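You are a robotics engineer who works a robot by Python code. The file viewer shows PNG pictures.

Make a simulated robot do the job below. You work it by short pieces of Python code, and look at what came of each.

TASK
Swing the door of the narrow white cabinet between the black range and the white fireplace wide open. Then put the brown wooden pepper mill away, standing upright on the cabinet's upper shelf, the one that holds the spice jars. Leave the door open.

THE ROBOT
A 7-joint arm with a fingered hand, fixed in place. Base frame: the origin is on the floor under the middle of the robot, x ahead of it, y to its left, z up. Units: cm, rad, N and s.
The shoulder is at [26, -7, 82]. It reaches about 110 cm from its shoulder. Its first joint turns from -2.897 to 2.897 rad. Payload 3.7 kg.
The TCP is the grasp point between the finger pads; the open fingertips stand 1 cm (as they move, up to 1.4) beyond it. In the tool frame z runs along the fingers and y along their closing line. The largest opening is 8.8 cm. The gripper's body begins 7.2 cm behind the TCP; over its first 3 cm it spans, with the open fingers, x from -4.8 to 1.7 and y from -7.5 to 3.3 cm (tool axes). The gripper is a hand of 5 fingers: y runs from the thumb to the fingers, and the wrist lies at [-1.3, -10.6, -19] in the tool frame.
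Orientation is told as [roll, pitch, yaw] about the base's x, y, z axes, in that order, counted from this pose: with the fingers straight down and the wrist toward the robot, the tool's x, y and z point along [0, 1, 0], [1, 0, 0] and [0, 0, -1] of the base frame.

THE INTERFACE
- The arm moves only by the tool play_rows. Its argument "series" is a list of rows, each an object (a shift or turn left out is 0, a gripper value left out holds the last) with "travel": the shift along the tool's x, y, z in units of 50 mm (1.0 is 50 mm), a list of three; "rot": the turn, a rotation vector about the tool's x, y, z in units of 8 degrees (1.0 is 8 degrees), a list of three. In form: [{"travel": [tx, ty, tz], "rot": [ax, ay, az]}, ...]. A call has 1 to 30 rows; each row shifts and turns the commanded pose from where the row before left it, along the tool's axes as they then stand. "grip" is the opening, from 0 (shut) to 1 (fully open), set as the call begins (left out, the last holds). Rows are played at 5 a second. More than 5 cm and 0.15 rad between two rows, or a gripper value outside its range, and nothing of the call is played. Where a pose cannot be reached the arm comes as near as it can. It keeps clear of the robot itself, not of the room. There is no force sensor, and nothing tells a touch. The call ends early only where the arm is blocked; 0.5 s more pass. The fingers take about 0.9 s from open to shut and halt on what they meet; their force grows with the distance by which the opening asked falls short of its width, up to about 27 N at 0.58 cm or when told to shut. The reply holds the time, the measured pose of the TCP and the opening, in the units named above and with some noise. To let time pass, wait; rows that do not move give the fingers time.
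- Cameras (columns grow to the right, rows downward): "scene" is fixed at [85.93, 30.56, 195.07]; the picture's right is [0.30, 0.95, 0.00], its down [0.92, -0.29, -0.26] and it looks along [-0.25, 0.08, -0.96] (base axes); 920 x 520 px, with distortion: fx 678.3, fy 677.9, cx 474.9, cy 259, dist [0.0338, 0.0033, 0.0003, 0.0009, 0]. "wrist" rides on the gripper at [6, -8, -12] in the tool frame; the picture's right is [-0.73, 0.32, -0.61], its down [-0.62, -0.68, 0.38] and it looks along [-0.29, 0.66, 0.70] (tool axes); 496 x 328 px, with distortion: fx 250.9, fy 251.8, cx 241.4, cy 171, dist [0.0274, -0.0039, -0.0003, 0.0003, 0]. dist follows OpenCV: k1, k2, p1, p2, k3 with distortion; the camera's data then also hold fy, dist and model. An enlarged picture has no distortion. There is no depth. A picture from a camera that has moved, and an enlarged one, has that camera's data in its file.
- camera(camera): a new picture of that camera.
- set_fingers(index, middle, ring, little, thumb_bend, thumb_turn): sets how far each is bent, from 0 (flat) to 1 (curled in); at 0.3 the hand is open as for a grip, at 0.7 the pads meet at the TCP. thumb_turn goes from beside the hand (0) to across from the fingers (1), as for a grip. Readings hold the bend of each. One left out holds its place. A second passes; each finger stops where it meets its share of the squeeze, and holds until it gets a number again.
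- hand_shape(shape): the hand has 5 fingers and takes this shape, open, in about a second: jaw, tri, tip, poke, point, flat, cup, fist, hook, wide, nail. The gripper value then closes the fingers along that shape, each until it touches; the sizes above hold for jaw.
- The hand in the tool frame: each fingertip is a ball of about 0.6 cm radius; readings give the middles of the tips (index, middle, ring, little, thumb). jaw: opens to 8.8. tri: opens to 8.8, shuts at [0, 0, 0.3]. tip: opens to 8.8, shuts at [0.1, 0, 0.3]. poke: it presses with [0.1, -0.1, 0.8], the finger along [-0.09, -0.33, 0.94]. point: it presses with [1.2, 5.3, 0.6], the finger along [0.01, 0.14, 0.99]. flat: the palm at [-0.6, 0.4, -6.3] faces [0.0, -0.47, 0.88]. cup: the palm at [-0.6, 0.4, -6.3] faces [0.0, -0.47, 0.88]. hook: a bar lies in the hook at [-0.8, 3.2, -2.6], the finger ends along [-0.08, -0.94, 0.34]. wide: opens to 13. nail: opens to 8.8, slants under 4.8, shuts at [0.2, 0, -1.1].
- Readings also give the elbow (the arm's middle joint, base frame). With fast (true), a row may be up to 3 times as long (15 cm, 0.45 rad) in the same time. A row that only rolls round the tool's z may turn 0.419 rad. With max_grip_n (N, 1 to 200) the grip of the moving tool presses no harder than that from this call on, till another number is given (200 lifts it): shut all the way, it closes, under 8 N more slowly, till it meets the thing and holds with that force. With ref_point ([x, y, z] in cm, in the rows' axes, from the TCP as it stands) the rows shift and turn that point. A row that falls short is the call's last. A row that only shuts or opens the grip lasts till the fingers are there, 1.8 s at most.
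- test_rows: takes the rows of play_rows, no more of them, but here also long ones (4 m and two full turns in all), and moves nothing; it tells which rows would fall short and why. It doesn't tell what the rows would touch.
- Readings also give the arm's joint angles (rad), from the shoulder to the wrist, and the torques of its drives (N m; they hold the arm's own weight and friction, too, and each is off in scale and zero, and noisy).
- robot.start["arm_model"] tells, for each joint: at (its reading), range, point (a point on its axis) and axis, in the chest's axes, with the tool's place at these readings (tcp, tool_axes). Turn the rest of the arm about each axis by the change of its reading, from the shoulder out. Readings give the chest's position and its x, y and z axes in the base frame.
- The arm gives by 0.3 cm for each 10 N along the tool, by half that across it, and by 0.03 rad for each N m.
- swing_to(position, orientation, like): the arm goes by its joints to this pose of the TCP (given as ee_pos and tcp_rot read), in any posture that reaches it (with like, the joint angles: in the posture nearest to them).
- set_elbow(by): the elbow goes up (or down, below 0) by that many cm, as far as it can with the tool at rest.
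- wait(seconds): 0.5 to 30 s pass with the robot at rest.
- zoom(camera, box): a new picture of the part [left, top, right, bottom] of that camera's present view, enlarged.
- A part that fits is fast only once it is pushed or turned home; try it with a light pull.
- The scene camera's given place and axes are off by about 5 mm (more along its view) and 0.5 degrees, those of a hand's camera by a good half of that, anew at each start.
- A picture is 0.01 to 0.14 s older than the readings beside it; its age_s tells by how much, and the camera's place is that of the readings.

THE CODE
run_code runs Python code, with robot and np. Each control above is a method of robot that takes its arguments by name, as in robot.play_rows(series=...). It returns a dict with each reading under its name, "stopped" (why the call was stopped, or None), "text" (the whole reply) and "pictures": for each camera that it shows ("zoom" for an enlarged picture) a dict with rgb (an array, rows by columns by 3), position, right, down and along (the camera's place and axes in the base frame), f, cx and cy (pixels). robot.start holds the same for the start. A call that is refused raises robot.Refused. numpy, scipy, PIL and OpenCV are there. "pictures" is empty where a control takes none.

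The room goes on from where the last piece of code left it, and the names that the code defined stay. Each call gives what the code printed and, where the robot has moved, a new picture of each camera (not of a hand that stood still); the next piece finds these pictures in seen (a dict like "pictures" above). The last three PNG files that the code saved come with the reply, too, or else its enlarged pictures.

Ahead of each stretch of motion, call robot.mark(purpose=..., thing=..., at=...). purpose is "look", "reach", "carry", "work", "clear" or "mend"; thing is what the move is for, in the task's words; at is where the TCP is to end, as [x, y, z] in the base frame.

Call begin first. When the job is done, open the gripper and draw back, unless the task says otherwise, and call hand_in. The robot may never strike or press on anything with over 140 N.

Request:
begin()

```text
The code runs in /workdir/runs/start0.
time: 0.0
ee_pos: [47.18, 6.78, 122.28]
tcp_rot: [0.001, 0.0, 0.001]
opening: 8.77
shape: jaw
bend: [0.3, 0.3, 0.3, 0.3, 0.3, 0.97]
fingertips: [[0.53, 4.89, 0.22], [-0.9, 4.97, 0.26], [-2.27, 4.99, 0.04], [-3.63, 4.77, -1.6], [0.06, -4.97, 0.09]]
joint angles: [-0.005, -0.634, 0.281, 1.796, -0.007, 1.335, 0.286]
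joint torques: [-0.35, 9.69, -2.12, -11.02, -0.06, -0.58, 0.02]
elbow: [1.58, -6.21, 121.81]
chest position: [26.05, -0.03, 81.97]
chest axes: [[1.0, 0.0, -0.0005], [0.0, 1.0, 0.0002], [0.0005, -0.0002, 1.0]]
at 0 s; pictures: scene, wrist
```

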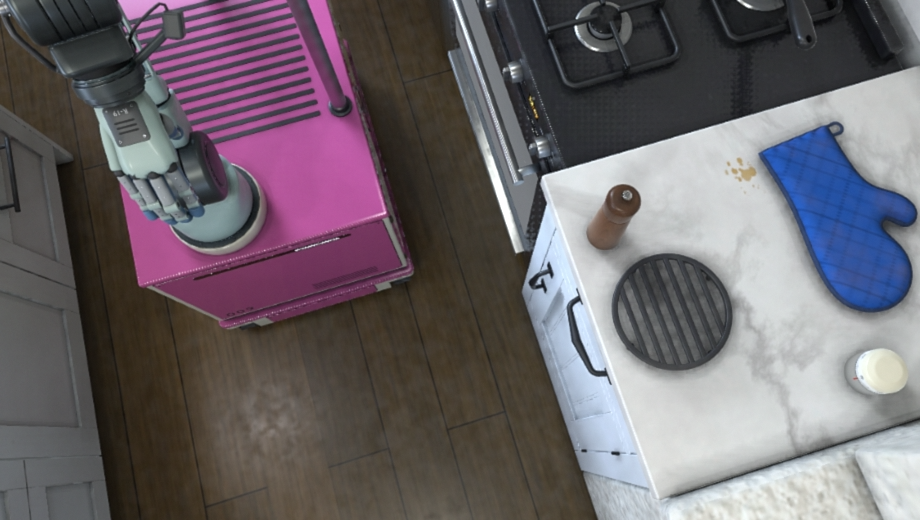

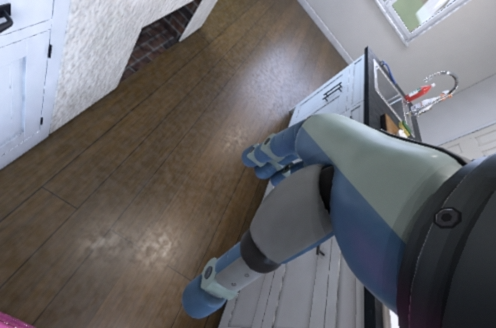

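```python
import json
from PIL import Image
s=robot.start
print(s.keys())
print(s['arm_model'])
for k,v in s['pictures'].items():
    print(k,{a:(b if a!='rgb' else b.shape) for a,b in v.items()})
z1=robot.zoom(camera='scene',box=[490,160,690,360])
z2=robot.zoom(camera='scene',box=[500,320,700,520])
z3=robot.zoom(camera='wrist',box=[0,0,150,180])
for i,z in enumerate([z1,z2,z3]):
    p=z['pictures']['zoom']
    print({a:(b if a!='rgb' else b.shape) for a,b in p.items()})
    Image.fromarray(p['rgb']).save(f'z{i}.png')
```

```text
dict_keys(['stopped', 'text', 'time', 'ee_pos', 'tcp_rot', 'opening', 'shape', 'bend', 'fingertips', 'joint angles', 'joint torques', 'elbow', 'chest position', 'chest axes', 'pictures', 'arm_model'])
{'at': [-0.00454, -0.6339, 0.2803, 1.79629, -0.00611, 1.33465, 0.28554], 'range': [[-2.86234, 2.86234], [-1.46608, 2.05949], [-2.56563, 2.56563], [0.03491, 2.56563], [-2.86234, 2.86234], [-2.00713, 2.00713], [-3.00197, 3.00197]], 'point': [[-0.04, -6.99, -15.95], [-0.04, -6.99, 0.05], [-8.34, -7.02, 11.32], [-24.46, -5.94, 40.0], [-14.43, -2.06, 48.78], [10.48, 5.64, 59.33], [14.7, 5.64, 53.74]], 'axis': [[0.0005, -0.0002, -1.0], [-0.0046, 1.0, -0.0002], [-0.5927, -0.0026, 0.8054], [-0.2273, 0.9599, -0.1641], [0.8857, 0.2738, 0.375], [-0.2248, 0.9595, -0.1697], [0.6023, -0.0001, -0.7983]], 'slides': [False, False, False, False, False, False, False], 'tcp': [21.08, 6.9, 40.35], 'tool_axes': [[0.0, 1.0, -0.0001], [1.0, 0.0, 0.0006], [0.0006, -0.0001, -1.0]]}
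scene {'position': array([ 85.93,  30.56, 195.07]), 'right': array([0.298 , 0.9546, 0.    ]), 'down': array([ 0.9212, -0.2875, -0.2622]), 'along': array([-0.2503,  0.0781, -0.965 ]), 'f': 678.3, 'cx': 474.9, 'cy': 259.0, 'fy': 677.9, 'dist': array([0.0338, 0.0033, 0.0003, 0.0009, 0.    ]), 'model': 'radial', 'age_s': 0.096, 'rgb': (520, 920, 3)}
wrist {'position': array([ 39.12,  12.87, 134.27]), 'right': array([ 0.3226, -0.7256,  0.6077]), 'down': array([-0.6809, -0.6239, -0.3835]), 'along': array([ 0.6575, -0.2901, -0.6954]), 'f': 250.9, 'cx': 241.4, 'cy': 171.0, 'fy': 251.8, 'dist': array([ 0.0274, -0.0039, -0.0003,  0.0003,  0.    ]), 'model': 'radial', 'age_s': 0.038, 'rgb': (328, 496, 3)}
{'position': array([ 85.93,  30.56, 195.07]), 'right': array([0.298 , 0.9546, 0.    ]), 'down': array([ 0.9212, -0.2875, -0.2622]), 'along': array([-0.2503,  0.0781, -0.965 ]), 'f': 1755.9, 'cx': 163.1, 'cy': 256.1, 'age_s': 0.096, 'rgb': (518, 920, 3)}
{'position': array([ 85.93,  30.56, 195.07]), 'right': array([0.298 , 0.9546, 0.    ]), 'down': array([ 0.9212, -0.2875, -0.2622]), 'along': array([-0.2503,  0.0781, -0.965 ]), 'f': 1763.8, 'cx': 136.3, 'cy': -158.0, 'age_s': 0.096, 'rgb': (518, 920, 3)}
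{'position': array([ 39.12,  12.87, 134.27]), 'right': array([ 0.3226, -0.7256,  0.6077]), 'down': array([-0.6809, -0.6239, -0.3835]), 'along': array([ 0.6575, -0.2901, -0.6954]), 'f': 460.1, 'cx': 473.8, 'cy': 307.8, 'age_s': 0.038, 'rgb': (324, 496, 3)}
at 0 s; pictures: z0.png, z1.png, z2.png
```

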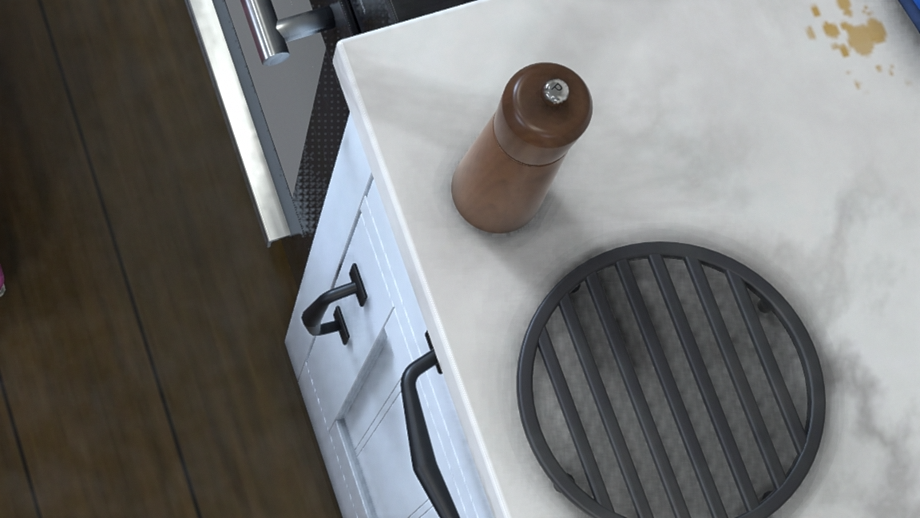

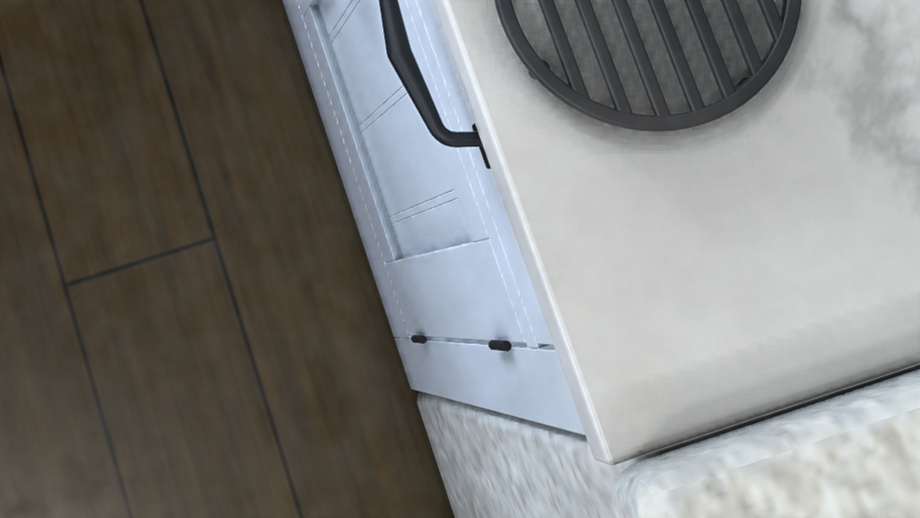

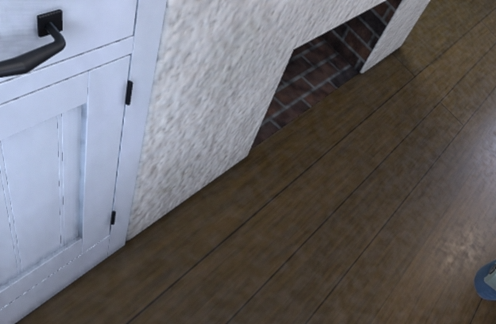

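```python
import cv2
from scipy.spatial.transform import Rotation as Rot
def ray(p,u,v):
    if 'dist' in p and p.get('dist') is not None:
        K=np.array([[p['f'],0,p['cx']],[0,p.get('fy',p['f']),p['cy']],[0,0,1]])
        x,y=cv2.undistortPoints(np.array([[[u,v]]],float),K,np.array(p['dist'],float))[0,0]
    else:
        x=(u-p['cx'])/p['f'];y=(v-p['cy'])/p['f']
    d=np.array(p['along'])+x*np.array(p['right'])+y*np.array(p['down'])
    return np.array(p['position'],float),d/np.linalg.norm(d)
def onplane(p,u,v,ax,val):
    o,d=ray(p,u,v);return o+d*(val-o[ax])/d[ax]
def tri(*rs):
    A=np.zeros((3,3));b=np.zeros(3)
    for o,d in rs:
        M=np.eye(3)-np.outer(d,d);A+=M;b+=M@o
    X=np.linalg.solve(A,b)
    return X,[round(float(np.linalg.norm(np.cross(X-o,d))),2) for o,d in rs]
def proj(p,X):
    X=np.atleast_2d(np.array(X,float))-p['position']
    c=np.stack([X@p['right'],X@p['down'],X@p['along']],1)
    if 'dist' in p and p.get('dist') is not None:
        K=np.array([[p['f'],0,p['cx']],[0,p.get('fy',p['f']),p['cy']],[0,0,1]])
        return cv2.projectPoints(c,np.zeros(3),np.zeros(3),K,np.array(p['dist'],float))[0][:,0]
    return np.stack([p['cx']+p['f']*c[:,0]/c[:,2],p['cy']+p['f']*c[:,1]/c[:,2]],1)
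def zm(cam,box,name=None,scale=1):
    p=robot.zoom(camera=cam,box=box)['pictures']['zoom']
    if name:
        im=Image.fromarray(p['rgb'])
        if scale!=1: im=im.resize((int(im.width*scale),int(im.height*scale)),Image.LANCZOS)
        im.save(name)
    return p
np.set_printoptions(precision=2,suppress=True)
Z1,Z2,Z3=[z['pictures']['zoom'] for z in (z1,z2,z3)]
S0=s['pictures']['scene'];W0=s['pictures']['wrist']
print('hinge up',tri(ray(Z2,500,345),ray(Z3,129,93)))
print('hinge lo',tri(ray(Z2,419,339),ray(Z3,113,217)))
print('cab floor corner',tri(ray(Z2,412,388),ray(Z3,126,243)), onplane(Z2,412,388,2,0), onplane(Z3,126,243,2,0))
print('drawer handle foot',tri(ray(Z2,481,140),ray(Z3,50,23)))
A=zm('scene',[510,235,620,310],'a.png')
B=zm('scene',[560,170,680,260],'b.png')
C=zm('wrist',[0,0,100,66],'c.png',2)
```

```text
hinge up (array([95.78, 55.45, 59.01]), [0.4, 0.4])
hinge lo (array([95.81, 55.67, 18.61]), [0.42, 0.42])
cab floor corner (array([101.43,  55.92,  -0.84]), [0.59, 0.59]) [101.12  56.35   0.  ] [101.27  55.11   0.  ]
drawer handle foot (array([81.92, 55.23, 78.36]), [0.37, 0.37])
at 0 s; pictures: a.png, b.png, c.png
```

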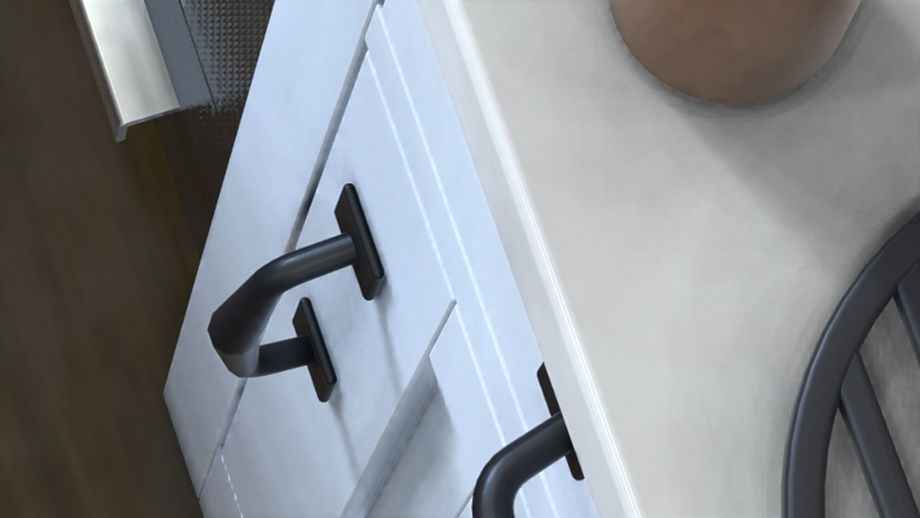

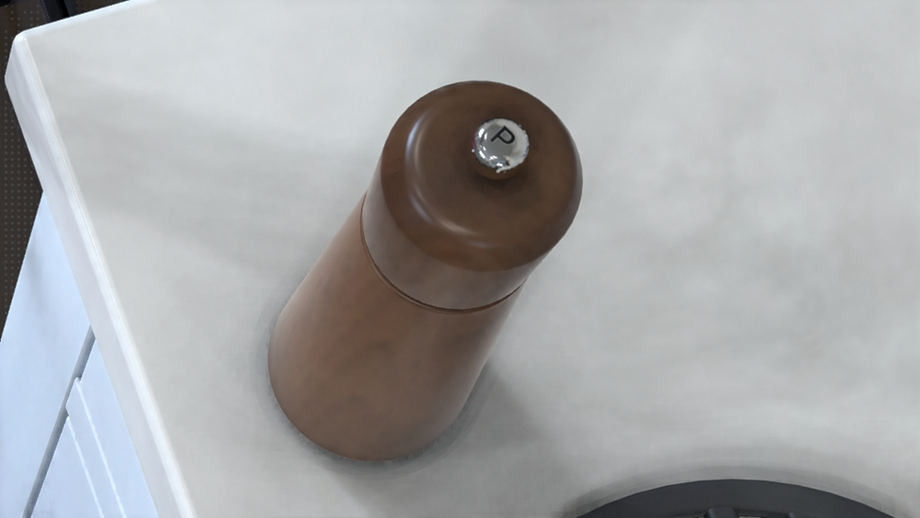

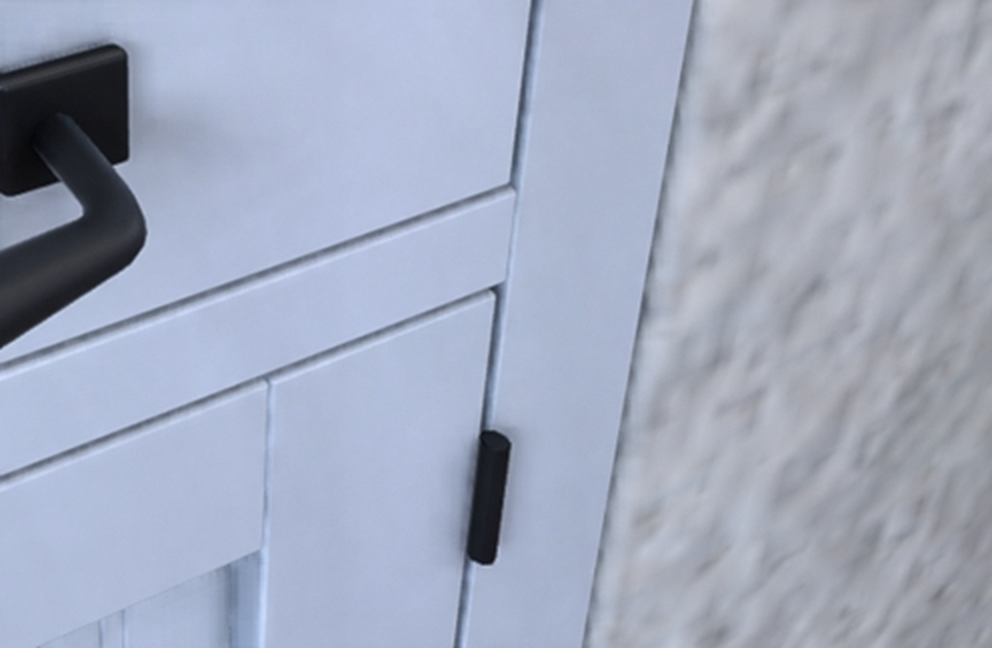

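```python
print('floor left corner',onplane(A,164,392,2,0))
for yy in (55.6,56.0,56.4):
    print('--- plane',yy)
    for n,p,uv in [('hinge up',Z2,(500,345)),('hinge lo',Z2,(419,339)),('door top left',A,(367,50)),('drawer bot left',A,(364,35)),('door bot left',A,(221,447)),('foot up',A,(363,243)),('foot lo',A,(318,350)),('panel corner',A,(455,301)),('dr foot1',A,(565,420)),('dr foot2',Z2,(484,146)),('door top right',Z2,(527,346)),('door bot right',Z2,(409,340)),('cab left top',B,(44,192))]:
        print(n,onplane(p,*uv,1,yy))
Cs=dict(C);Cs['f']*=2;Cs['cx']=Cs['cx']*2+.5;Cs['cy']=Cs['cy']*2+.5
print(tri(ray(Cs,494,290),ray(Z2,527,346)))
print(tri(ray(Cs,489,498),ray(Z2,500,345)))
print(tri(ray(Cs,269,380),ray(Z2,489,238)))
for zz in (86,88,90,92):
    print(zz,'counter corners',onplane(Z1,338,42,2,zz),onplane(Z2,612,463,2,zz),'mill base',onplane(B,372,360,2,zz))
```

```text
floor left corner [49.01 56.57  0.  ]
--- plane 55.6
hinge up [95.51 55.6  60.14]
hinge lo [95.45 55.6  21.75]
door top left [54.83 55.6  70.57]
drawer bot left [54.47 55.6  70.88]
door bot left [55.11 55.6  17.92]
foot up [57.89 55.6  60.31]
foot lo [57.97 55.6  46.49]
panel corner [62.28 55.6  70.38]
dr foot1 [67.6  55.6  78.55]
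dr foot2 [82.14 55.6  78.36]
door top right [95.46 55.6  69.52]
door bot right [95.61 55.6  15.04]
cab left top [49.76 55.6  78.97]
--- plane 56.0
hinge up [95.67 56.   57.98]
hinge lo [95.6  56.   18.98]
door top left [54.33 56.   68.58]
drawer bot left [53.97 56.   68.9 ]
door bot left [54.62 56.   15.09]
foot up [57.44 56.   58.16]
foot lo [57.53 56.   44.11]
panel corner [61.91 56.   68.39]
dr foot1 [67.31 56.   76.69]
dr foot2 [82.08 56.   76.49]
door top right [95.61 56.   67.51]
door bot right [95.77 56.   12.16]
cab left top [49.18 56.   77.11]
--- plane 56.4
hinge up [95.82 56.4  55.82]
hinge lo [95.75 56.4  16.21]
door top left [53.84 56.4  66.59]
drawer bot left [53.47 56.4  66.91]
door bot left [54.13 56.4  12.26]
foot up [56.99 56.4  56.01]
foot lo [57.08 56.4  41.74]
panel corner [61.53 56.4  66.4 ]
dr foot1 [67.02 56.4  74.83]
dr foot2 [82.02 56.4  74.63]
door top right [95.77 56.4  65.51]
door bot right [95.92 56.4   9.29]
cab left top [48.6  56.4  75.26]
(array([95.79, 55.88, 66.92]), [0.27, 0.27])
(array([95.78, 55.46, 59.04]), [0.39, 0.39])
(array([88.13, 55.79, 67.14]), [0.36, 0.36])
86 counter corners [47.01 54.9  86.  ] [101.86  54.73  86.  ] mill base [59.74 61.55 86.  ]
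88 counter corners [47.72 54.46 88.  ] [101.57  54.29  88.  ] mill base [60.22 60.99 88.  ]
90 counter corners [48.44 54.01 90.  ] [101.27  53.85  90.  ] mill base [60.7  60.42 90.  ]
92 counter corners [49.15 53.56 92.  ] [100.98  53.4   92.  ] mill base [61.18 59.85 92.  ]
at 0 s; pictures: none, as the robot has not moved
```

```python
am=s['arm_model']
CH=np.array(s['chest position']);CA=np.array(s['chest axes']).T
Q0=np.array(am['at']);RNG=np.array(am['range'])
PT=np.array(am['point'])@CA.T+CH;AX=np.array(am['axis'])@CA.T;AX/=np.linalg.norm(AX,axis=1)[:,None]
T0=CA@np.array(am['tcp'])+CH;R0=Rot.from_matrix(CA@np.array(am['tool_axes']).T).as_matrix()
RB=np.array([[0,1,0],[1,0,0],[0,0,-1.]]).T
def fk(q,full=False):
    R=np.eye(3);t=np.zeros(3);pts=[];axs=[]
    for i in range(7):
        pts.append(R@PT[i]+t);axs.append(R@AX[i])
        Ri=Rot.from_rotvec(AX[i]*(q[i]-Q0[i])).as_matrix()
        t=R@(PT[i]-Ri@PT[i])+t;R=R@Ri
    if full: return R@T0+t,R@R0,np.array(pts),np.array(axs)
    return R@T0+t,R@R0
def jac(q):
    p,R,pts,axs=fk(q,True)
    return np.vstack([np.cross(axs,p-pts).T,axs.T])
def ik(p,R,q,it=100):
    q=np.array(q,float)
    for _ in range(it):
        pp,RR=fk(q);e=np.r_[p-pp,30*Rot.from_matrix(R@RR.T).as_rotvec()]
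        if np.linalg.norm(e)<0.01:break
        J=jac(q);J[3:]*=30
        dq=J.T@np.linalg.solve(J@J.T+4*np.eye(6),e)
        dq*=min(1,0.2/np.abs(dq).max())
        q=np.clip(q+dq,RNG[:,0],RNG[:,1])
    return q,np.linalg.norm(e)
def rpy2R(r): return Rot.from_euler('xyz',r).as_matrix()@RB
def R2rpy(R): return Rot.from_matrix(R@RB.T).as_euler('xyz')
def side(head,pitch=0,roll=0):
    h=np.radians(head);z=np.array([np.cos(h),np.sin(h),0]);x=np.array([0,0,1.]);y=np.cross(z,x)
    R=np.stack([x,y,z],1)
    return R@Rot.from_euler('y',-pitch,degrees=True).as_matrix()@Rot.from_euler('z',roll,degrees=True).as_matrix()
print(fk(Q0)[0],side(90,20))
# handle outer points assuming x=57.5
for uv in [(272,275),(228,325),(243,360),(355,245),(310,352)]:
    print(uv,onplane(A,*uv,0,57.5))
print('drawer handle',[onplane(Z1,*uv,2,77.5) for uv in [(410,380),(424,470),(436,358)]])
print('cart floor',onplane(S0,413,275,2,8),onplane(S0,222,328,2,8))
for zz in (50,55,60,65): print('cart top',zz,onplane(S0,387,214,2,zz),onplane(S0,138,287,2,zz))
for zz in (70,75,80): print('oven handle',onplane(Z1,275,58,2,zz))
print('oven drawer lip',onplane(Z1,270,243,2,20),onplane(Z1,270,243,2,30))
print('other cab',onplane(S0,72,160,2,0),onplane(S0,110,519,2,0))
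D=zm('scene',[420,60,640,290],'a.png')
```

```text
[ 47.15   6.86 122.31] [[ 0.    1.    0.  ]
 [ 0.34 -0.    0.94]
 [ 0.94  0.   -0.34]]
(272, 275) [57.5  53.11 57.85]
(228, 325) [57.5  52.16 52.47]
(243, 360) [57.5  53.21 46.17]
(355, 245) [57.5  55.68 58.51]
(310, 352) [57.5  55.73 44.06]
drawer handle [array([68.79, 53.52, 77.5 ]), array([74.87, 52.37, 77.5 ]), array([67.88, 55.72, 77.5 ])]
cart floor [36.67 27.52  8.  ] [ 35.44 -27.07   8.  ]
cart top 50 [32.34 26.5  50.  ] [ 32.47 -29.57  50.  ]
cart top 55 [34.19 26.64 55.  ] [ 34.31 -27.5   55.  ]
cart top 60 [36.04 26.78 60.  ] [ 36.16 -25.42  60.  ]
cart top 65 [37.88 26.92 65.  ] [ 38.   -23.35  65.  ]
oven handle [41.11 53.47 70.  ]
oven handle [42.9  52.56 75.  ]
oven handle [44.69 51.64 80.  ]
oven drawer lip [42.48 55.71 20.  ] [44.96 54.28 30.  ]
other cab [-31.57 -62.26   0.  ] [ 74.89 -67.93   0.  ]
at 0 s; pictures: a.png
```

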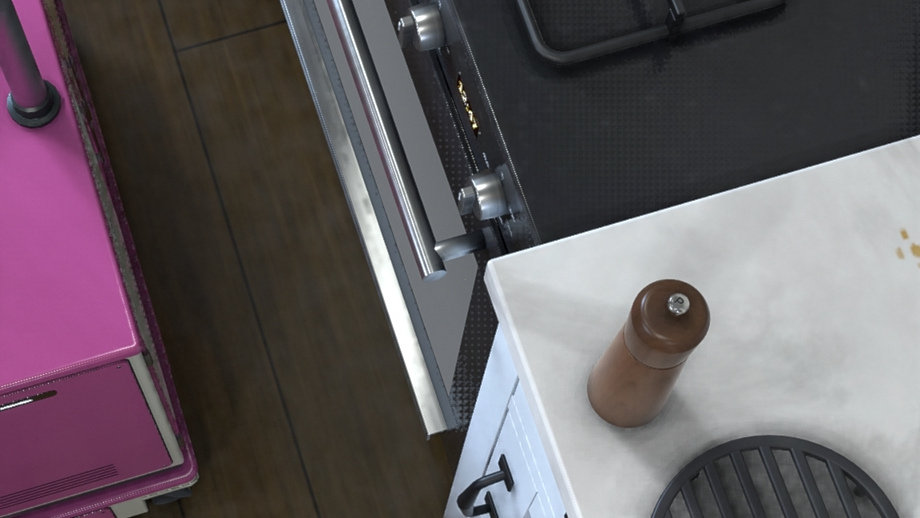

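```python
from scipy.spatial.transform import Slerp, RotationSpline
from scipy.interpolate import CubicSpline, PchipInterpolator
def rows_from(P0,Rr0,poses):
    rows=[];p,R=np.array(P0,float),Rr0
    for pn,Rn in poses:
        rows.append({'travel':[float(v) for v in R.T@(np.array(pn)-p)/5],'rot':[float(v) for v in np.degrees(Rot.from_matrix(R.T@Rn).as_rotvec())/8]})
        p,R=np.array(pn,float),Rn
    return rows
def path(wps,vmax=4.2,wmax=0.13,acc=3,dec=3,pch=True):
    """smooth path through waypoints [(p,R)...]; returns per-row poses (without the first)"""
    P=np.array([w[0] for w in wps],float);Rs=Rot.from_matrix(np.array([w[1] for w in wps]))
    d=[max(np.linalg.norm(P[i+1]-P[i])/vmax,(Rs[i].inv()*Rs[i+1]).magnitude()/wmax,1e-3) for i in range(len(P)-1)]
    t=np.r_[0,np.cumsum(d)]
    cp=(PchipInterpolator if pch else CubicSpline)(t,P)
    rv=(Rs[0].inv()*Rs).as_rotvec();cr=PchipInterpolator(t,rv)
    tt=np.linspace(0,t[-1],1500);PP=cp(tt);RR=Rs[0]*Rot.from_rotvec(cr(tt))
    ds=np.maximum(np.linalg.norm(np.diff(PP,axis=0),axis=1)/vmax,(RR[:-1].inv()*RR[1:]).magnitude()/wmax)
    S=np.r_[0,np.cumsum(ds)];L=S[-1]
    n=1
    while True:
        v=np.array([min(1,(i+1)/(acc+1),(n-i)/(dec+1)) for i in range(n)])
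        if v.sum()>=L-1e-6:break
        n+=1
    ss=np.cumsum(v)/v.sum()*L;ti=np.interp(ss,S,tt)
    return [(cp(x),(Rs[0]*Rot.from_rotvec(cr(x))).as_matrix()) for x in ti]
def sim(poses,q,every=3):
    for i,(p,R) in enumerate(poses):
        q,e=ik(p,R,q)
        if i%every==0 or i==len(poses)-1:
            pts=fk(q,True)[2];print(i,p,'q',q,'err %.2f'%e,'elb',pts[3],'wr',pts[5])
    return q
cur=dict(p=np.array(s['ee_pos'],float),R=rpy2R(s['tcp_rot']),q=np.array(s['joint angles']))
HINGE=np.array([95.75,55.55,0]);BAR=np.array([57.5,52.3,52.0])
def barpos(th):
    return HINGE+Rot.from_euler('z',th,degrees=True).apply(BAR-HINGE)
Rg=side(95)
pre=BAR-Rg[:,2]*11+np.array([0,0,1.])
P1=path([(cur['p'],cur['R']),(np.array([58,30,78.]),side(95,25)),(pre,Rg)])
print(len(P1));q=sim(P1,cur['q'])
arc=[]
for th in range(0,101,5):
    R=side(95+25*th/100);arc.append((barpos(th)+R[:,2]*1.6+[0,0,1.],R))
q=sim(arc,q,2)
print(robot.test_rows(series=rows_from(cur['p'],cur['R'],P1))['text'])
print(robot.test_rows(series=rows_from(cur['p'],cur['R'],P1[3::4]+[P1[-1]]+arc))['text'])
```

```text
22
0 [ 47.52   7.27 121.43] q [-0.01 -0.64  0.28  1.82  0.01  1.31  0.3 ] err 0.00 elb [  1.55  -6.17 121.95] wr [ 36.96   5.44 140.39]
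3 [ 50.46  11.61 113.7 ] q [-0.07 -0.63  0.27  2.04  0.19  1.03  0.36] err 0.00 elb [  1.83  -7.58 122.12] wr [ 40.18   5.24 131.81]
6 [ 53.84  17.3  103.17] q [-0.23 -0.53  0.23  2.33  0.48  0.57  0.31] err 0.00 elb [  6.23 -10.7  124.31] wr [ 44.02   5.74 118.79]
9 [56.39 22.9  92.35] q [-1.52 -0.4  -0.72  2.55  0.92 -0.17 -0.07] err 0.00 elb [ 27.99 -22.51 126.17] wr [ 47.01   7.42 104.46]
12 [57.83 28.4  81.29] q [-2.55 -0.76 -1.63  2.57  0.32 -0.85  0.31] err 6.56 elb [ 55.13 -21.61 115.65] wr [52.05 11.8  91.11]
15 [58.23 33.75 70.06] q [-2.86 -1.29 -2.    2.57 -0.13 -1.23  0.24] err 1.31 elb [ 70.57 -15.84  93.36] wr [50.06 14.71 74.  ]
18 [58.43 38.86 58.71] q [-2.86 -1.47 -2.24  2.38 -0.55 -1.34  0.37] err 12.27 elb [ 71.75 -16.74  84.29] wr [54.78 13.89 61.87]
21 [58.46 41.34 53.  ] q [-2.86 -1.47 -2.34  2.27 -0.7  -1.41  0.47] err 20.69 elb [ 71.71 -17.    83.99] wr [58.52 12.47 57.8 ]
0 [57.36 53.89 53.  ] q [-2.86 -1.47 -2.2   2.19 -0.54 -1.45  0.34] err 35.62 elb [ 71.77 -16.62  84.44] wr [62.44 16.56 61.2 ]
2 [58.44 47.29 53.  ] q [-2.86 -1.47 -2.27  2.21 -0.64 -1.35  0.44] err 26.24 elb [ 71.74 -16.8   84.22] wr [61.36 14.74 59.19]
4 [60.64 40.99 53.  ] q [-2.86 -1.47 -2.34  2.21 -0.77 -1.25  0.57] err 17.02 elb [ 71.71 -17.01  83.98] wr [61.02 12.74 56.97]
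6 [63.9  35.17 53.  ] q [-2.86 -1.47 -2.42  2.18 -0.91 -1.16  0.74] err 8.44 elb [ 71.67 -17.24  83.77] wr [61.59 10.62 54.59]
8 [68.12 30.02 53.  ] q [-2.86 -1.47 -2.49  2.13 -1.08 -1.09  0.95] err 1.09 elb [ 71.62 -17.47  83.58] wr [63.34  8.46 52.15]
10 [73.17 25.69 53.  ] q [-2.8  -1.43 -2.52  2.03 -1.26 -1.03  1.16] err 0.00 elb [ 70.81 -20.25  85.16] wr [68.78  4.39 51.74]
12 [78.89 22.3  53.  ] q [-2.78 -1.4  -2.55  1.89 -1.44 -1.    1.4 ] err 0.00 elb [ 70.33 -21.44  86.47] wr [75.44  0.84 51.74]
14 [85.11 19.97 53.  ] q [-2.78 -1.4  -2.57  1.7  -1.61 -1.01  1.65] err 0.01 elb [ 70.41 -21.23  86.32] wr [82.6  -1.62 51.74]
16 [91.63 18.77 53.  ] q [-2.81 -1.44 -2.57  1.47 -1.77 -1.03  1.89] err 0.01 elb [ 70.96 -19.87  84.54] wr [90.06 -2.91 51.74]
18 [98.26 18.72 53.  ] q [-2.86 -1.47 -2.57  1.18 -1.9  -1.09  2.13] err 4.03 elb [ 71.57 -17.72  83.4 ] wr [98.84 -4.74 54.83]
20 [104.79  19.83  53.  ] q [-2.86 -1.47 -2.53  0.86 -2.05 -1.16  2.36] err 15.64 elb [ 71.59 -17.61  83.47] wr [107.34 -10.89  63.33]
would fall short: row 11, 12, 13, 14, 15, 16, 17, 18, 19, 20, 21, 22 (row 11: joint 4 at its end (1 is at the shoulder); short by 3.2 cm and 0.07 rad; another posture of the arm reaches the last pose)
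fingertips at the last pose, as now bent (base frame): [[63.3, 41.9, 53.5], [63.4, 42.0, 52.1], [63.4, 41.7, 50.7], [63.4, 40.1, 49.4], [53.5, 41.0, 53.0]]
would fall short: row 3, 4, 5, 6, 7, 8, 9, 10, 11, 12, 13, 14, 15, 16, 17, 18, 24, 25, 26, 27 (row 3: joint 4 at its end (1 is at the shoulder); short by 7.6 cm and 0.157 rad; another posture of the arm reaches the last pose)
fingertips at the last pose, as now bent (base frame): [[108.9, 22.4, 53.5], [108.9, 22.5, 52.1], [109.1, 22.3, 50.7], [109.7, 20.8, 49.4], [100.4, 17.4, 53.0]]
at 0 s; pictures: scene, wrist
```

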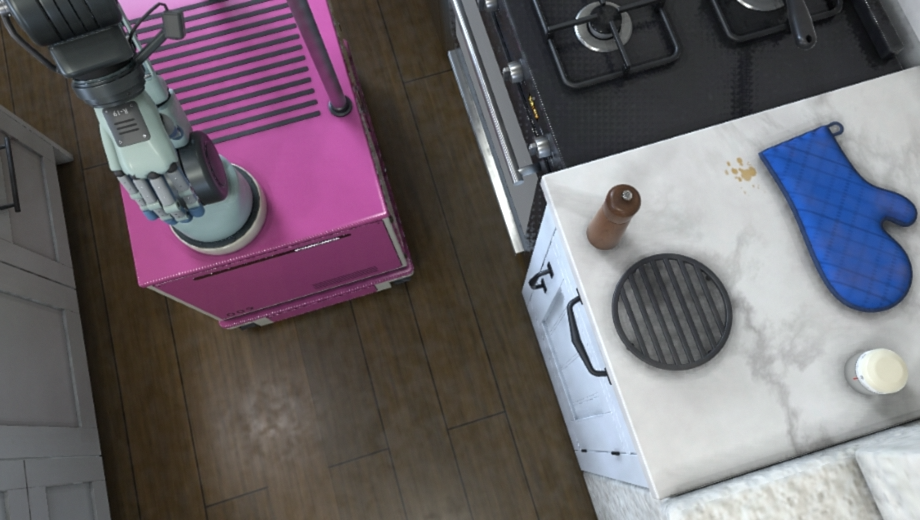

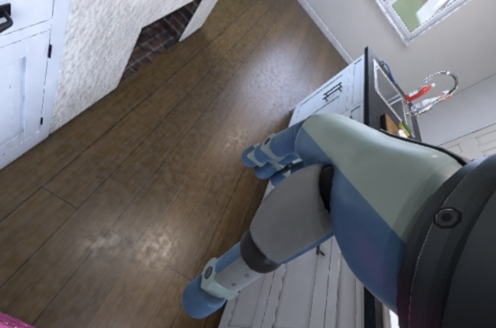

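```python
rng=np.random.default_rng(0)
def sols(p,R,n=60):
    out=[]
    for _ in range(n):
        q,e=ik(p,R,rng.uniform(RNG[:,0],RNG[:,1])*0.8,150)
        if e<0.05: out.append(q)
    return out
def margin(q): return np.minimum(q-RNG[:,0],RNG[:,1]-q).min()
L=sols(pre,Rg,80)
L.sort(key=lambda q:np.linalg.norm(q-cur['q']))
for q in L[:25]:
    print(q,'d %.2f m %.2f'%(np.linalg.norm(q-cur['q']),margin(q)),fk(q,True)[2][3])
```

```text
[ 0.02  1.67  0.8   2.19 -0.69 -1.4   0.54] d 3.71 m 0.37 [72.21 -4.75 74.69]
[-0.05  1.6   0.75  2.19 -0.67 -1.46  0.62] d 3.71 m 0.37 [72.34 -1.8  77.56]
[-0.07  1.59  0.73  2.19 -0.66 -1.48  0.64] d 3.71 m 0.37 [72.32 -1.16 78.14]
[ 0.09  1.74  0.86  2.19 -0.72 -1.32  0.45] d 3.71 m 0.31 [71.58 -7.87 71.25]
[-0.16  1.51  0.66  2.19 -0.61 -1.55  0.74] d 3.72 m 0.37 [71.81  2.74 81.43]
[ 0.17  1.84  0.92  2.19 -0.74 -1.23  0.34] d 3.72 m 0.22 [ 70.23 -11.12  67.15]
[ 0.18  1.86  0.93  2.19 -0.75 -1.21  0.32] d 3.73 m 0.20 [ 69.88 -11.71  66.31]
[ 0.27  1.98  1.    2.19 -0.76 -1.11  0.2 ] d 3.75 m 0.08 [ 67.43 -14.73  61.56]
[-0.3   1.41  0.53  2.19 -0.53 -1.66  0.91] d 3.76 m 0.35 [69.89  8.93 85.76]
[ 0.29  2.01  1.01  2.19 -0.76 -1.07  0.16] d 3.76 m 0.05 [ 66.58 -15.47  60.2 ]
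[-0.33  1.4   0.5   2.19 -0.51 -1.68  0.94] d 3.77 m 0.33 [69.42 10.01 86.42]
[ 0.31  2.03  1.02  2.19 -0.76 -1.05  0.14] d 3.77 m 0.03 [ 65.94 -15.97  59.24]
[-0.4   1.36  0.44  2.19 -0.47 -1.72  1.01] d 3.79 m 0.29 [68.07 12.72 87.92]
[-0.42  1.35  0.42  2.19 -0.46 -1.73  1.04] d 3.80 m 0.28 [67.56 13.63 88.38]
[-0.47  1.34  0.38  2.19 -0.43 -1.75  1.08] d 3.82 m 0.26 [66.62 15.2  89.13]
[-0.78  1.26  0.1   2.19 -0.21 -1.86  1.42] d 3.99 m 0.15 [58.34 25.31 92.2 ]
[-0.86  1.26  0.02  2.19 -0.15 -1.88  1.51] d 4.05 m 0.13 [55.63 27.75 92.39]
[-0.93  1.26 -0.04  2.19 -0.1  -1.89  1.58] d 4.09 m 0.12 [53.59 29.4  92.36]
[-1.41  1.39 -0.48  2.19 -2.86  1.84 -1.  ] d 4.11 m 0.00 [35.33 38.63 86.85]
[-1.41  1.39 -0.48  2.19 -2.86  1.84 -1.  ] d 4.11 m 0.00 [35.33 38.63 86.85]
[-1.41  1.39 -0.48  2.19 -2.86  1.84 -1.  ] d 4.11 m 0.00 [35.33 38.63 86.85]
[-1.69  1.59 -0.73  2.19 -2.64  1.69 -0.64] d 4.11 m 0.22 [23.03 39.57 78.16]
[-0.98  1.26 -0.09  2.19 -0.07 -1.89  1.64] d 4.13 m 0.12 [51.89 30.66 92.22]
[-0.69  1.27  0.18  2.19  2.86  1.84 -1.82] d 4.15 m 0.00 [60.97 22.61 91.71]
[-0.69  1.27  0.18  2.19  2.86  1.84 -1.82] d 4.15 m 0.00 [60.97 22.61 91.71]
at 0 s; pictures: none, as the robot has not moved
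```

```python
qg,e=ik(pre,Rg,[-0.3,1.41,0.53,2.19,-0.53,-1.66,0.91])
JP=[]
for t in np.linspace(0,1,13)[1:]:
    q=cur['q']+(qg-cur['q'])*t;p,R,pts,_=fk(q,True);JP.append((p,R));print(p,'z',R[:,2],'x',R[:,0],'elb',pts[3],'wr',pts[5])
JP[-1]=(pre,Rg)
sim(arc,qg,2)
def test(poses):
    r=robot.test_rows(series=rows_from(cur['p'],cur['R'],poses));print(r['text']);return r
r=test(JP+arc[::2]);print(r.keys())
```

```text
[ 57.74   9.21 118.81] z [ 0.05  0.03 -1.  ] x [-0.03  1.    0.03] elb [  8.7   -6.3  125.53] wr [ 46.31   7.03 137.22]
[ 66.93  12.35 113.66] z [ 0.09  0.08 -0.99] x [-0.07  0.99  0.08] elb [ 16.29  -6.23 127.83] wr [ 54.87   8.82 131.45]
[ 74.35  16.22 107.18] z [ 0.11  0.15 -0.98] x [-0.13  0.98  0.14] elb [ 24.13  -5.76 128.8 ] wr [ 61.95  10.9  124.28]
[79.7  20.64 99.75] z [ 0.12  0.24 -0.96] x [-0.2   0.96  0.21] elb [ 31.99  -4.9  128.42] wr [ 67.33  13.15 116.03]
[82.81 25.37 91.79] z [ 0.11  0.35 -0.93] x [-0.26  0.91  0.31] elb [ 39.62  -3.68 126.71] wr [ 70.89  15.41 107.05]
[83.66 30.09 83.77] z [ 0.08  0.47 -0.88] x [-0.31  0.85  0.42] elb [ 46.79  -2.13 123.7 ] wr [72.58 17.54 97.69]
[82.4  34.46 76.15] z [ 0.02  0.6  -0.8 ] x [-0.34  0.76  0.55] elb [ 53.29  -0.34 119.5 ] wr [72.42 19.41 88.32]
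[79.32 38.14 69.31] z [-0.04  0.72 -0.69] x [-0.34  0.64  0.68] elb [ 58.91   1.61 114.22] wr [70.52 20.89 79.27]
[74.88 40.85 63.53] z [-0.1   0.83 -0.55] x [-0.3   0.5   0.81] elb [ 63.49   3.62 108.02] wr [67.05 21.9  70.85]
[69.6  42.37 58.94] z [-0.13  0.91 -0.38] x [-0.23  0.35  0.91] elb [ 66.9    5.58 101.06] wr [62.22 22.35 63.31]
[63.99 42.55 55.49] z [-0.13  0.97 -0.19] x [-0.12  0.18  0.98] elb [69.06  7.37 93.57] wr [56.29 22.22 56.89]
[58.46 41.34 53.  ] z [-0.09  1.    0.  ] x [ 0. -0.  1.] elb [69.9   8.89 85.74] wr [49.57 21.5  51.74]
0 [57.36 53.89 53.  ] q [-0.46  1.45  0.66  1.97 -0.36 -1.53  0.88] err 0.00 elb [66.79 15.89 84.34] wr [48.47 34.06 51.74]
2 [58.44 47.29 53.  ] q [-0.36  1.42  0.58  2.09 -0.49 -1.56  0.92] err 0.00 elb [68.76 11.75 85.75] wr [50.42 27.09 51.74]
4 [60.64 40.99 53.  ] q [-0.27  1.38  0.49  2.15 -0.63 -1.55  0.98] err 0.00 elb [70.31  7.2  87.39] wr [53.51 20.45 51.74]
6 [63.9  35.17 53.  ] q [-0.17  1.33  0.39  2.17 -0.79 -1.52  1.07] err 0.00 elb [71.28  2.6  89.23] wr [57.68 14.34 51.74]
8 [68.12 30.02 53.  ] q [-0.09  1.29  0.31  2.13 -0.95 -1.47  1.19] err 0.00 elb [71.65 -1.52 90.99] wr [62.81  8.94 51.74]
10 [73.17 25.69 53.  ] q [-0.03  1.26  0.24  2.03 -1.1  -1.43  1.34] err 0.00 elb [71.66 -4.69 92.21] wr [68.78  4.39 51.74]
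12 [78.89 22.3  53.  ] q [ 0.01  1.26  0.19  1.89 -1.22 -1.4   1.51] err 0.00 elb [71.67 -6.72 92.45] wr [75.44  0.84 51.74]
14 [85.11 19.97 53.  ] q [ 0.03  1.28  0.15  1.7  -1.32 -1.39  1.69] err 0.00 elb [71.88 -7.67 91.45] wr [82.59 -1.62 51.74]
16 [91.63 18.77 53.  ] q [ 0.03  1.33  0.13  1.47 -1.41 -1.38  1.88] err 0.00 elb [72.31 -7.68 89.03] wr [90.06 -2.92 51.74]
18 [98.26 18.72 53.  ] q [ 0.01  1.42  0.11  1.18 -1.47 -1.39  2.09] err 0.01 elb [72.76 -6.85 84.83] wr [97.63 -3.01 51.74]
20 [104.79  19.83  53.  ] q [-0.03  1.58  0.09  0.76 -1.53 -1.4   2.36] err 0.00 elb [72.58 -5.2  77.41] wr [105.12  -1.91  51.74]
every row is in reach
fingertips at the last pose, as now bent (base frame): [[108.9, 22.4, 53.5], [108.9, 22.6, 52.1], [109.1, 22.3, 50.7], [109.7, 20.8, 49.4], [100.4, 17.4, 53.0]]
dict_keys(['stopped', 'text', 'every row is in reach', 'fingertips at the last pose, as now bent (base frame)', 'pictures'])
at 0 s; pictures: scene, wrist
```

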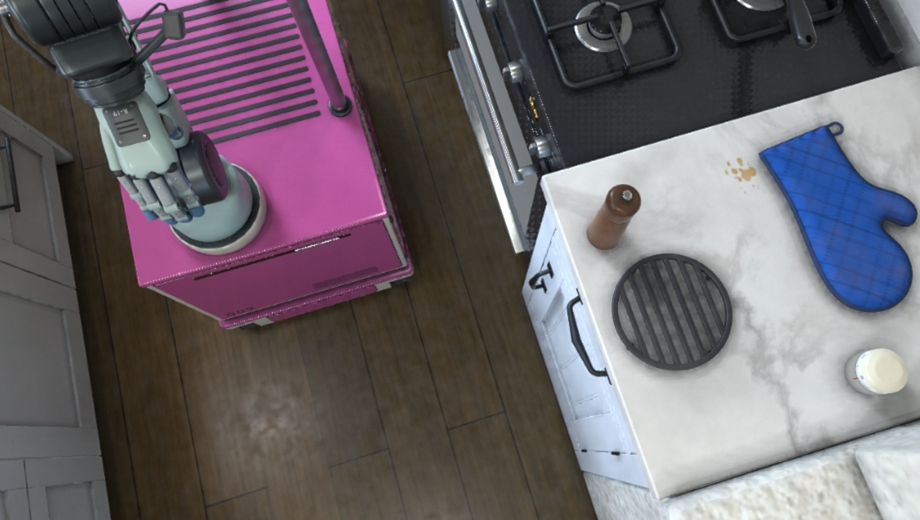

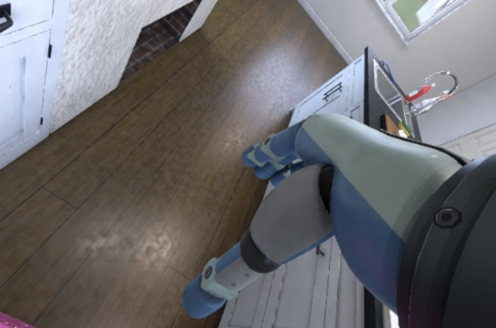

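```python
def upd(r):
    cur['q']=np.array(r['joint angles']);cur['mp']=np.array(r['ee_pos']);cur['mR']=rpy2R(r['tcp_rot']);cur['last']=r
def report(r):
    print('t',r['time'],'stopped',r['stopped'],'pos',r['ee_pos'],'cmd',cur['p'],'err',cur['mp']-cur['p'],'roterr',np.degrees(Rot.from_matrix(cur['mR']@cur['R'].T).as_rotvec()),'open',r['opening'])
    print(' q',r['joint angles'],'tau',r['joint torques'],'elbow',r['elbow']);print(' bend',r['bend'],'tips',r['fingertips'])
def play(poses,**kw):
    r=robot.play_rows(series=rows_from(cur['p'],cur['R'],poses),**kw)
    cur['p'],cur['R']=np.array(poses[-1][0],float),poses[-1][1];upd(r);report(r)
    if r['stopped']: print(r['text'])
    return r
P1=path([(cur['p'],cur['R']),(np.array([68,17,105.]),JP[2][1]),(np.array([73.5,29,83.]),JP[5][1]),(np.array([67,37.5,63.]),JP[8][1]),(pre,Rg)],pch=False,vmax=4.6,wmax=0.14)
print(len(P1));sim(P1,cur['q'])
r=test(P1)
if 'every row is in reach' in r['text']:
    robot.mark(purpose='reach',thing='door handle of the narrow white cabinet',at=[float(v) for v in pre])
    r=play(P1,grip=0.55)
```

```text
25
0 [ 48.19   7.01 121.83] q [-0.   -0.62  0.28  1.81 -0.01  1.3   0.29] err 0.00 elb [  2.1   -5.96 122.27] wr [ 37.49   5.66 140.74]
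3 [ 56.64   9.8  116.93] q [ 0.02 -0.51  0.34  1.9  -0.01  1.04  0.31] err 0.00 elb [  6.86  -5.34 124.73] wr [ 45.     7.48 135.19]
6 [ 65.66  15.01 108.31] q [ 0.04 -0.33  0.44  2.01 -0.02  0.67  0.38] err 0.00 elb [ 14.69  -4.76 127.41] wr [ 53.32  10.52 125.68]
9 [71.53 21.19 97.82] q [ 0.09 -0.1   0.6   2.11 -0.12  0.29  0.52] err 0.01 elb [ 24.89  -4.54 128.77] wr [ 59.31  13.66 114.19]
12 [73.63 27.51 86.05] q [-0.57  0.15 -0.01  2.22 -0.39 -0.17  0.83] err 0.01 elb [ 35.46  -0.96 127.49] wr [ 62.29  15.88 100.57]
15 [71.67 33.1  73.9 ] q [-0.59  0.45  0.02  2.31 -0.32 -0.68  0.87] err 0.00 elb [ 45.88   6.26 122.3 ] wr [61.78 17.62 85.6 ]
18 [66.58 37.79 62.26] q [-0.55  0.83  0.13  2.31 -0.37 -1.22  0.95] err 0.00 elb [ 57.57  12.87 110.34] wr [58.86 18.63 69.18]
21 [60.65 40.74 54.46] q [-0.52  1.2   0.27  2.23 -0.39 -1.63  1.06] err 0.00 elb [64.31 16.39 95.39] wr [52.69 20.51 55.68]
24 [58.46 41.34 53.  ] q [-0.51  1.32  0.34  2.19 -0.4  -1.77  1.13] err 0.00 elb [65.68 16.64 89.75] wr [49.57 21.5  51.74]
every row is in reach
fingertips at the last pose, as now bent (base frame): [[63.3, 42.0, 53.5], [63.4, 42.1, 52.1], [63.5, 41.8, 50.7], [63.4, 40.2, 49.4], [53.5, 41.0, 53.0]]
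t 7.9 stopped None pos [58.65, 41.36, 52.84] cmd [58.46 41.34 53.  ] err [ 0.19  0.02 -0.16] roterr [-0.12  0.22 -0.24] open 4.88
 q [-0.817, 1.258, 0.058, 2.196, -0.182, -1.866, 1.461] tau [-0.88, -39.04, 0.49, 0.67, -0.08, -0.84, -0.05] elbow [56.84, 26.49, 92.2]
 bend [0.48, 0.48, 0.48, 0.48, 0.48, 1.0] tips [[0.55, 3.01, 0.26], [-0.91, 3.02, 0.34], [-2.3, 3.06, -0.09], [-3.67, 3.18, -1.02], [-0.01, -3.13, 0.32]]
at 8 s; pictures: scene, wrist
```

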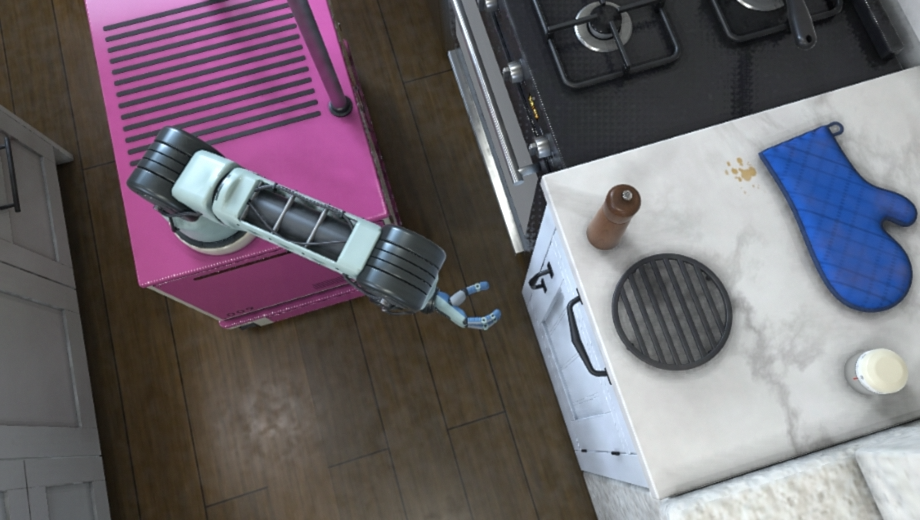

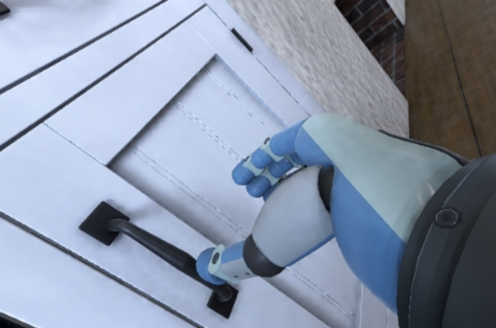

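```python
W1=seen['wrist'];S1=seen['scene']
E=zm('wrist',[60,180,270,328],'a.png',2)
F=zm('scene',[430,250,570,340],'b.png')
G=zm('wrist',[170,0,300,90],'c.png',2)
def scl(p,k):
    p=dict(p);p['f']*=k;p['cx']=p['cx']*k+(k-1)/2;p['cy']=p['cy']*k+(k-1)/2;return p
E2,G2=scl(E,2),scl(G,2)
def tipsw(r):
    return np.array(r['ee_pos'])+np.array(r['fingertips'])@rpy2R(r['tcp_rot']).T
print(tipsw(r));print(proj(F,tipsw(r)));print(proj(E2,tipsw(r)))
```

```text
[[61.63 41.87 53.38]
 [61.63 41.95 51.92]
 [61.7  41.52 50.53]
 [61.89 40.6  49.16]
 [55.5  41.42 52.84]]
[[412.29 364.05]
 [413.32 370.63]
 [402.13 382.53]
 [379.73 400.97]
 [350.58 215.9 ]]
[[ 831.47   -3.85]
 [ 894.88   53.68]
 [ 974.07   94.96]
 [1075.62  122.41]
 [ 698.16  381.96]]
at 8 s; pictures: a.png, b.png, c.png
```

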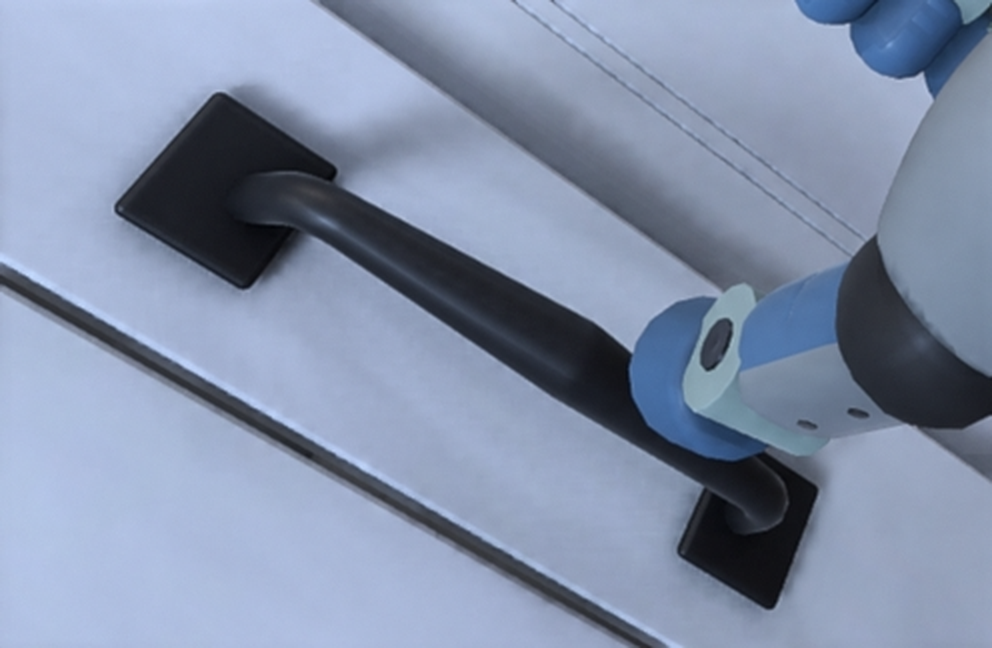

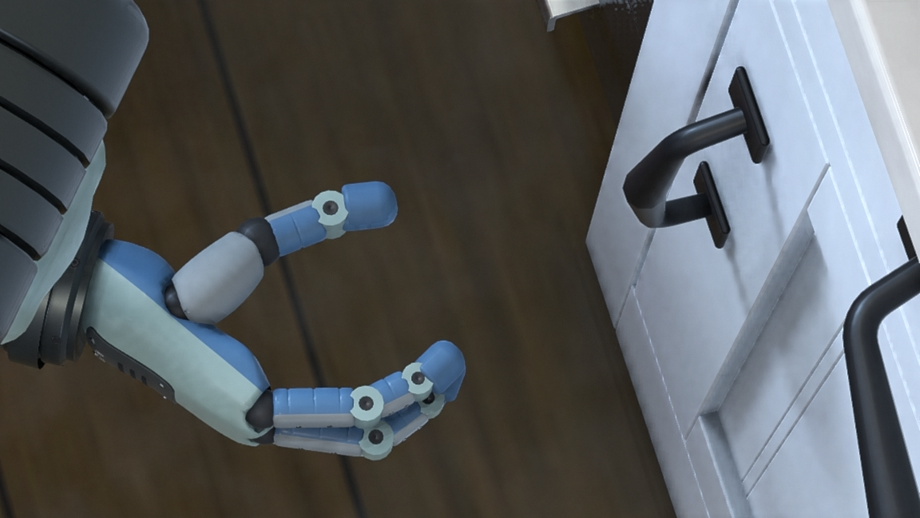

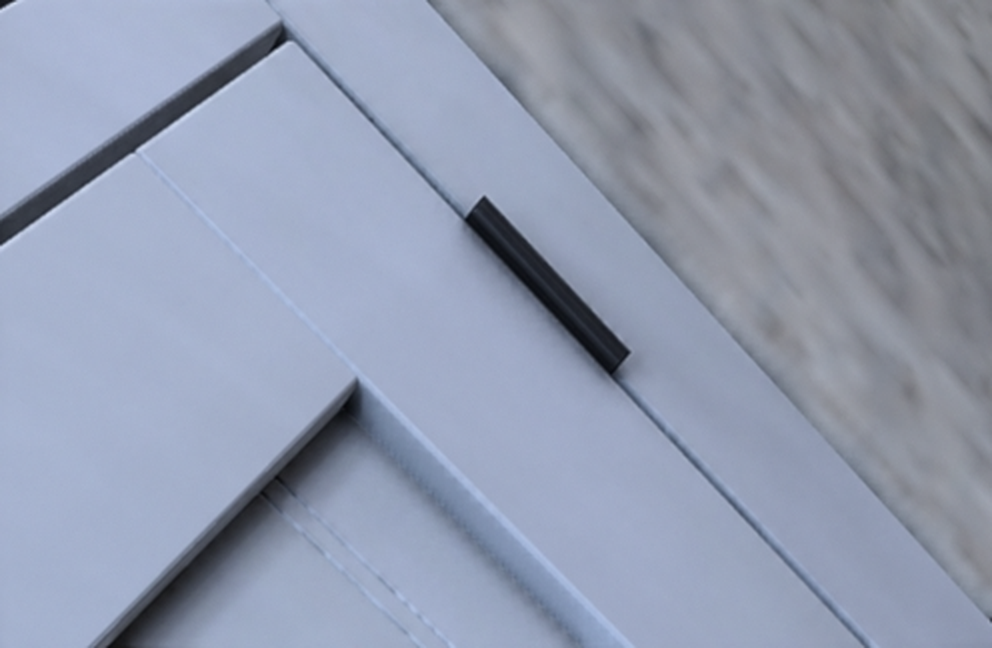

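```python
cal=[(F,(442,362),tipsw(r)[0]),(F,(375,204),tipsw(r)[4])]
def fitcal(cal):
    from scipy.optimize import least_squares
    def res(x):
        out=[]
        for p,uv,X in cal:
            o,d=ray(p,*uv);d=Rot.from_rotvec(x[:3]).apply(d);o=o+x[3:]
            out+=list(np.cross(X-o,d)/0.15)
        return np.r_[out,x[:3]/np.radians(0.4),x[3:]/0.5]
    return least_squares(res,np.zeros(6)).x
XC=fitcal(cal);print(np.degrees(XC[:3]),XC[3:])
def cs(p):
    p=dict(p);Rr=Rot.from_rotvec(XC[:3])
    for k in('right','down','along'):p[k]=Rr.apply(p[k])
    p['position']=p['position']+XC[3:];return p
Ac,Z2c,Bc=cs(A),cs(Z2),cs(B)
print('up plate centre',tri(ray(E2,226,190),ray(Ac,358,241)))
print('lo plate centre',tri(ray(E2,748,521),ray(Ac,313,350)))
print('up plate TL',tri(ray(E2,117,209),ray(Ac,346,185)),'TR',tri(ray(E2,220,94),ray(Ac,380,275)))
print('bar mid',tri(ray(E2,577,360),ray(Ac,232,330)))
print('hinge',tri(ray(G2,549,285),ray(Z2c,500,345),ray(Cs,489,498)))
print('door tr',tri(ray(G2,290,42),ray(Z2c,527,346),ray(Cs,494,290)))
print('hinge lo',tri(ray(Z2c,419,339),ray(Z3,113,217)))
print('floor corners',onplane(Ac,164,392,2,0),onplane(Z2c,412,388,2,0))
print('door edge',onplane(E2,300,450,1,55.2))
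```

```text
[-0.32  0.01  0.05] [-0.05 -0.2  -0.11]
up plate centre (array([57.37, 54.83, 58.19]), [0.06, 0.06])
lo plate centre (array([57.4 , 54.79, 43.74]), [0.03, 0.03])
up plate TL (array([55.96, 54.79, 59.56]), [0.11, 0.11]) TR (array([58.87, 54.86, 59.55]), [0.1, 0.1])
bar mid (array([57.42, 51.38, 50.86]), [0.09, 0.09])
hinge (array([95.32, 54.71, 59.92]), [0.17, 0.11, 0.1])
door tr (array([95.29, 55.17, 67.76]), [0.26, 0.26, 0.1])
hinge lo (array([95.41, 54.75, 19.84]), [0.09, 0.09])
floor corners [48.96 55.23  0.  ] [101.    55.05   0.  ]
door edge [54.11 55.2  53.8 ]
at 8 s; pictures: none, as the robot has not moved
```

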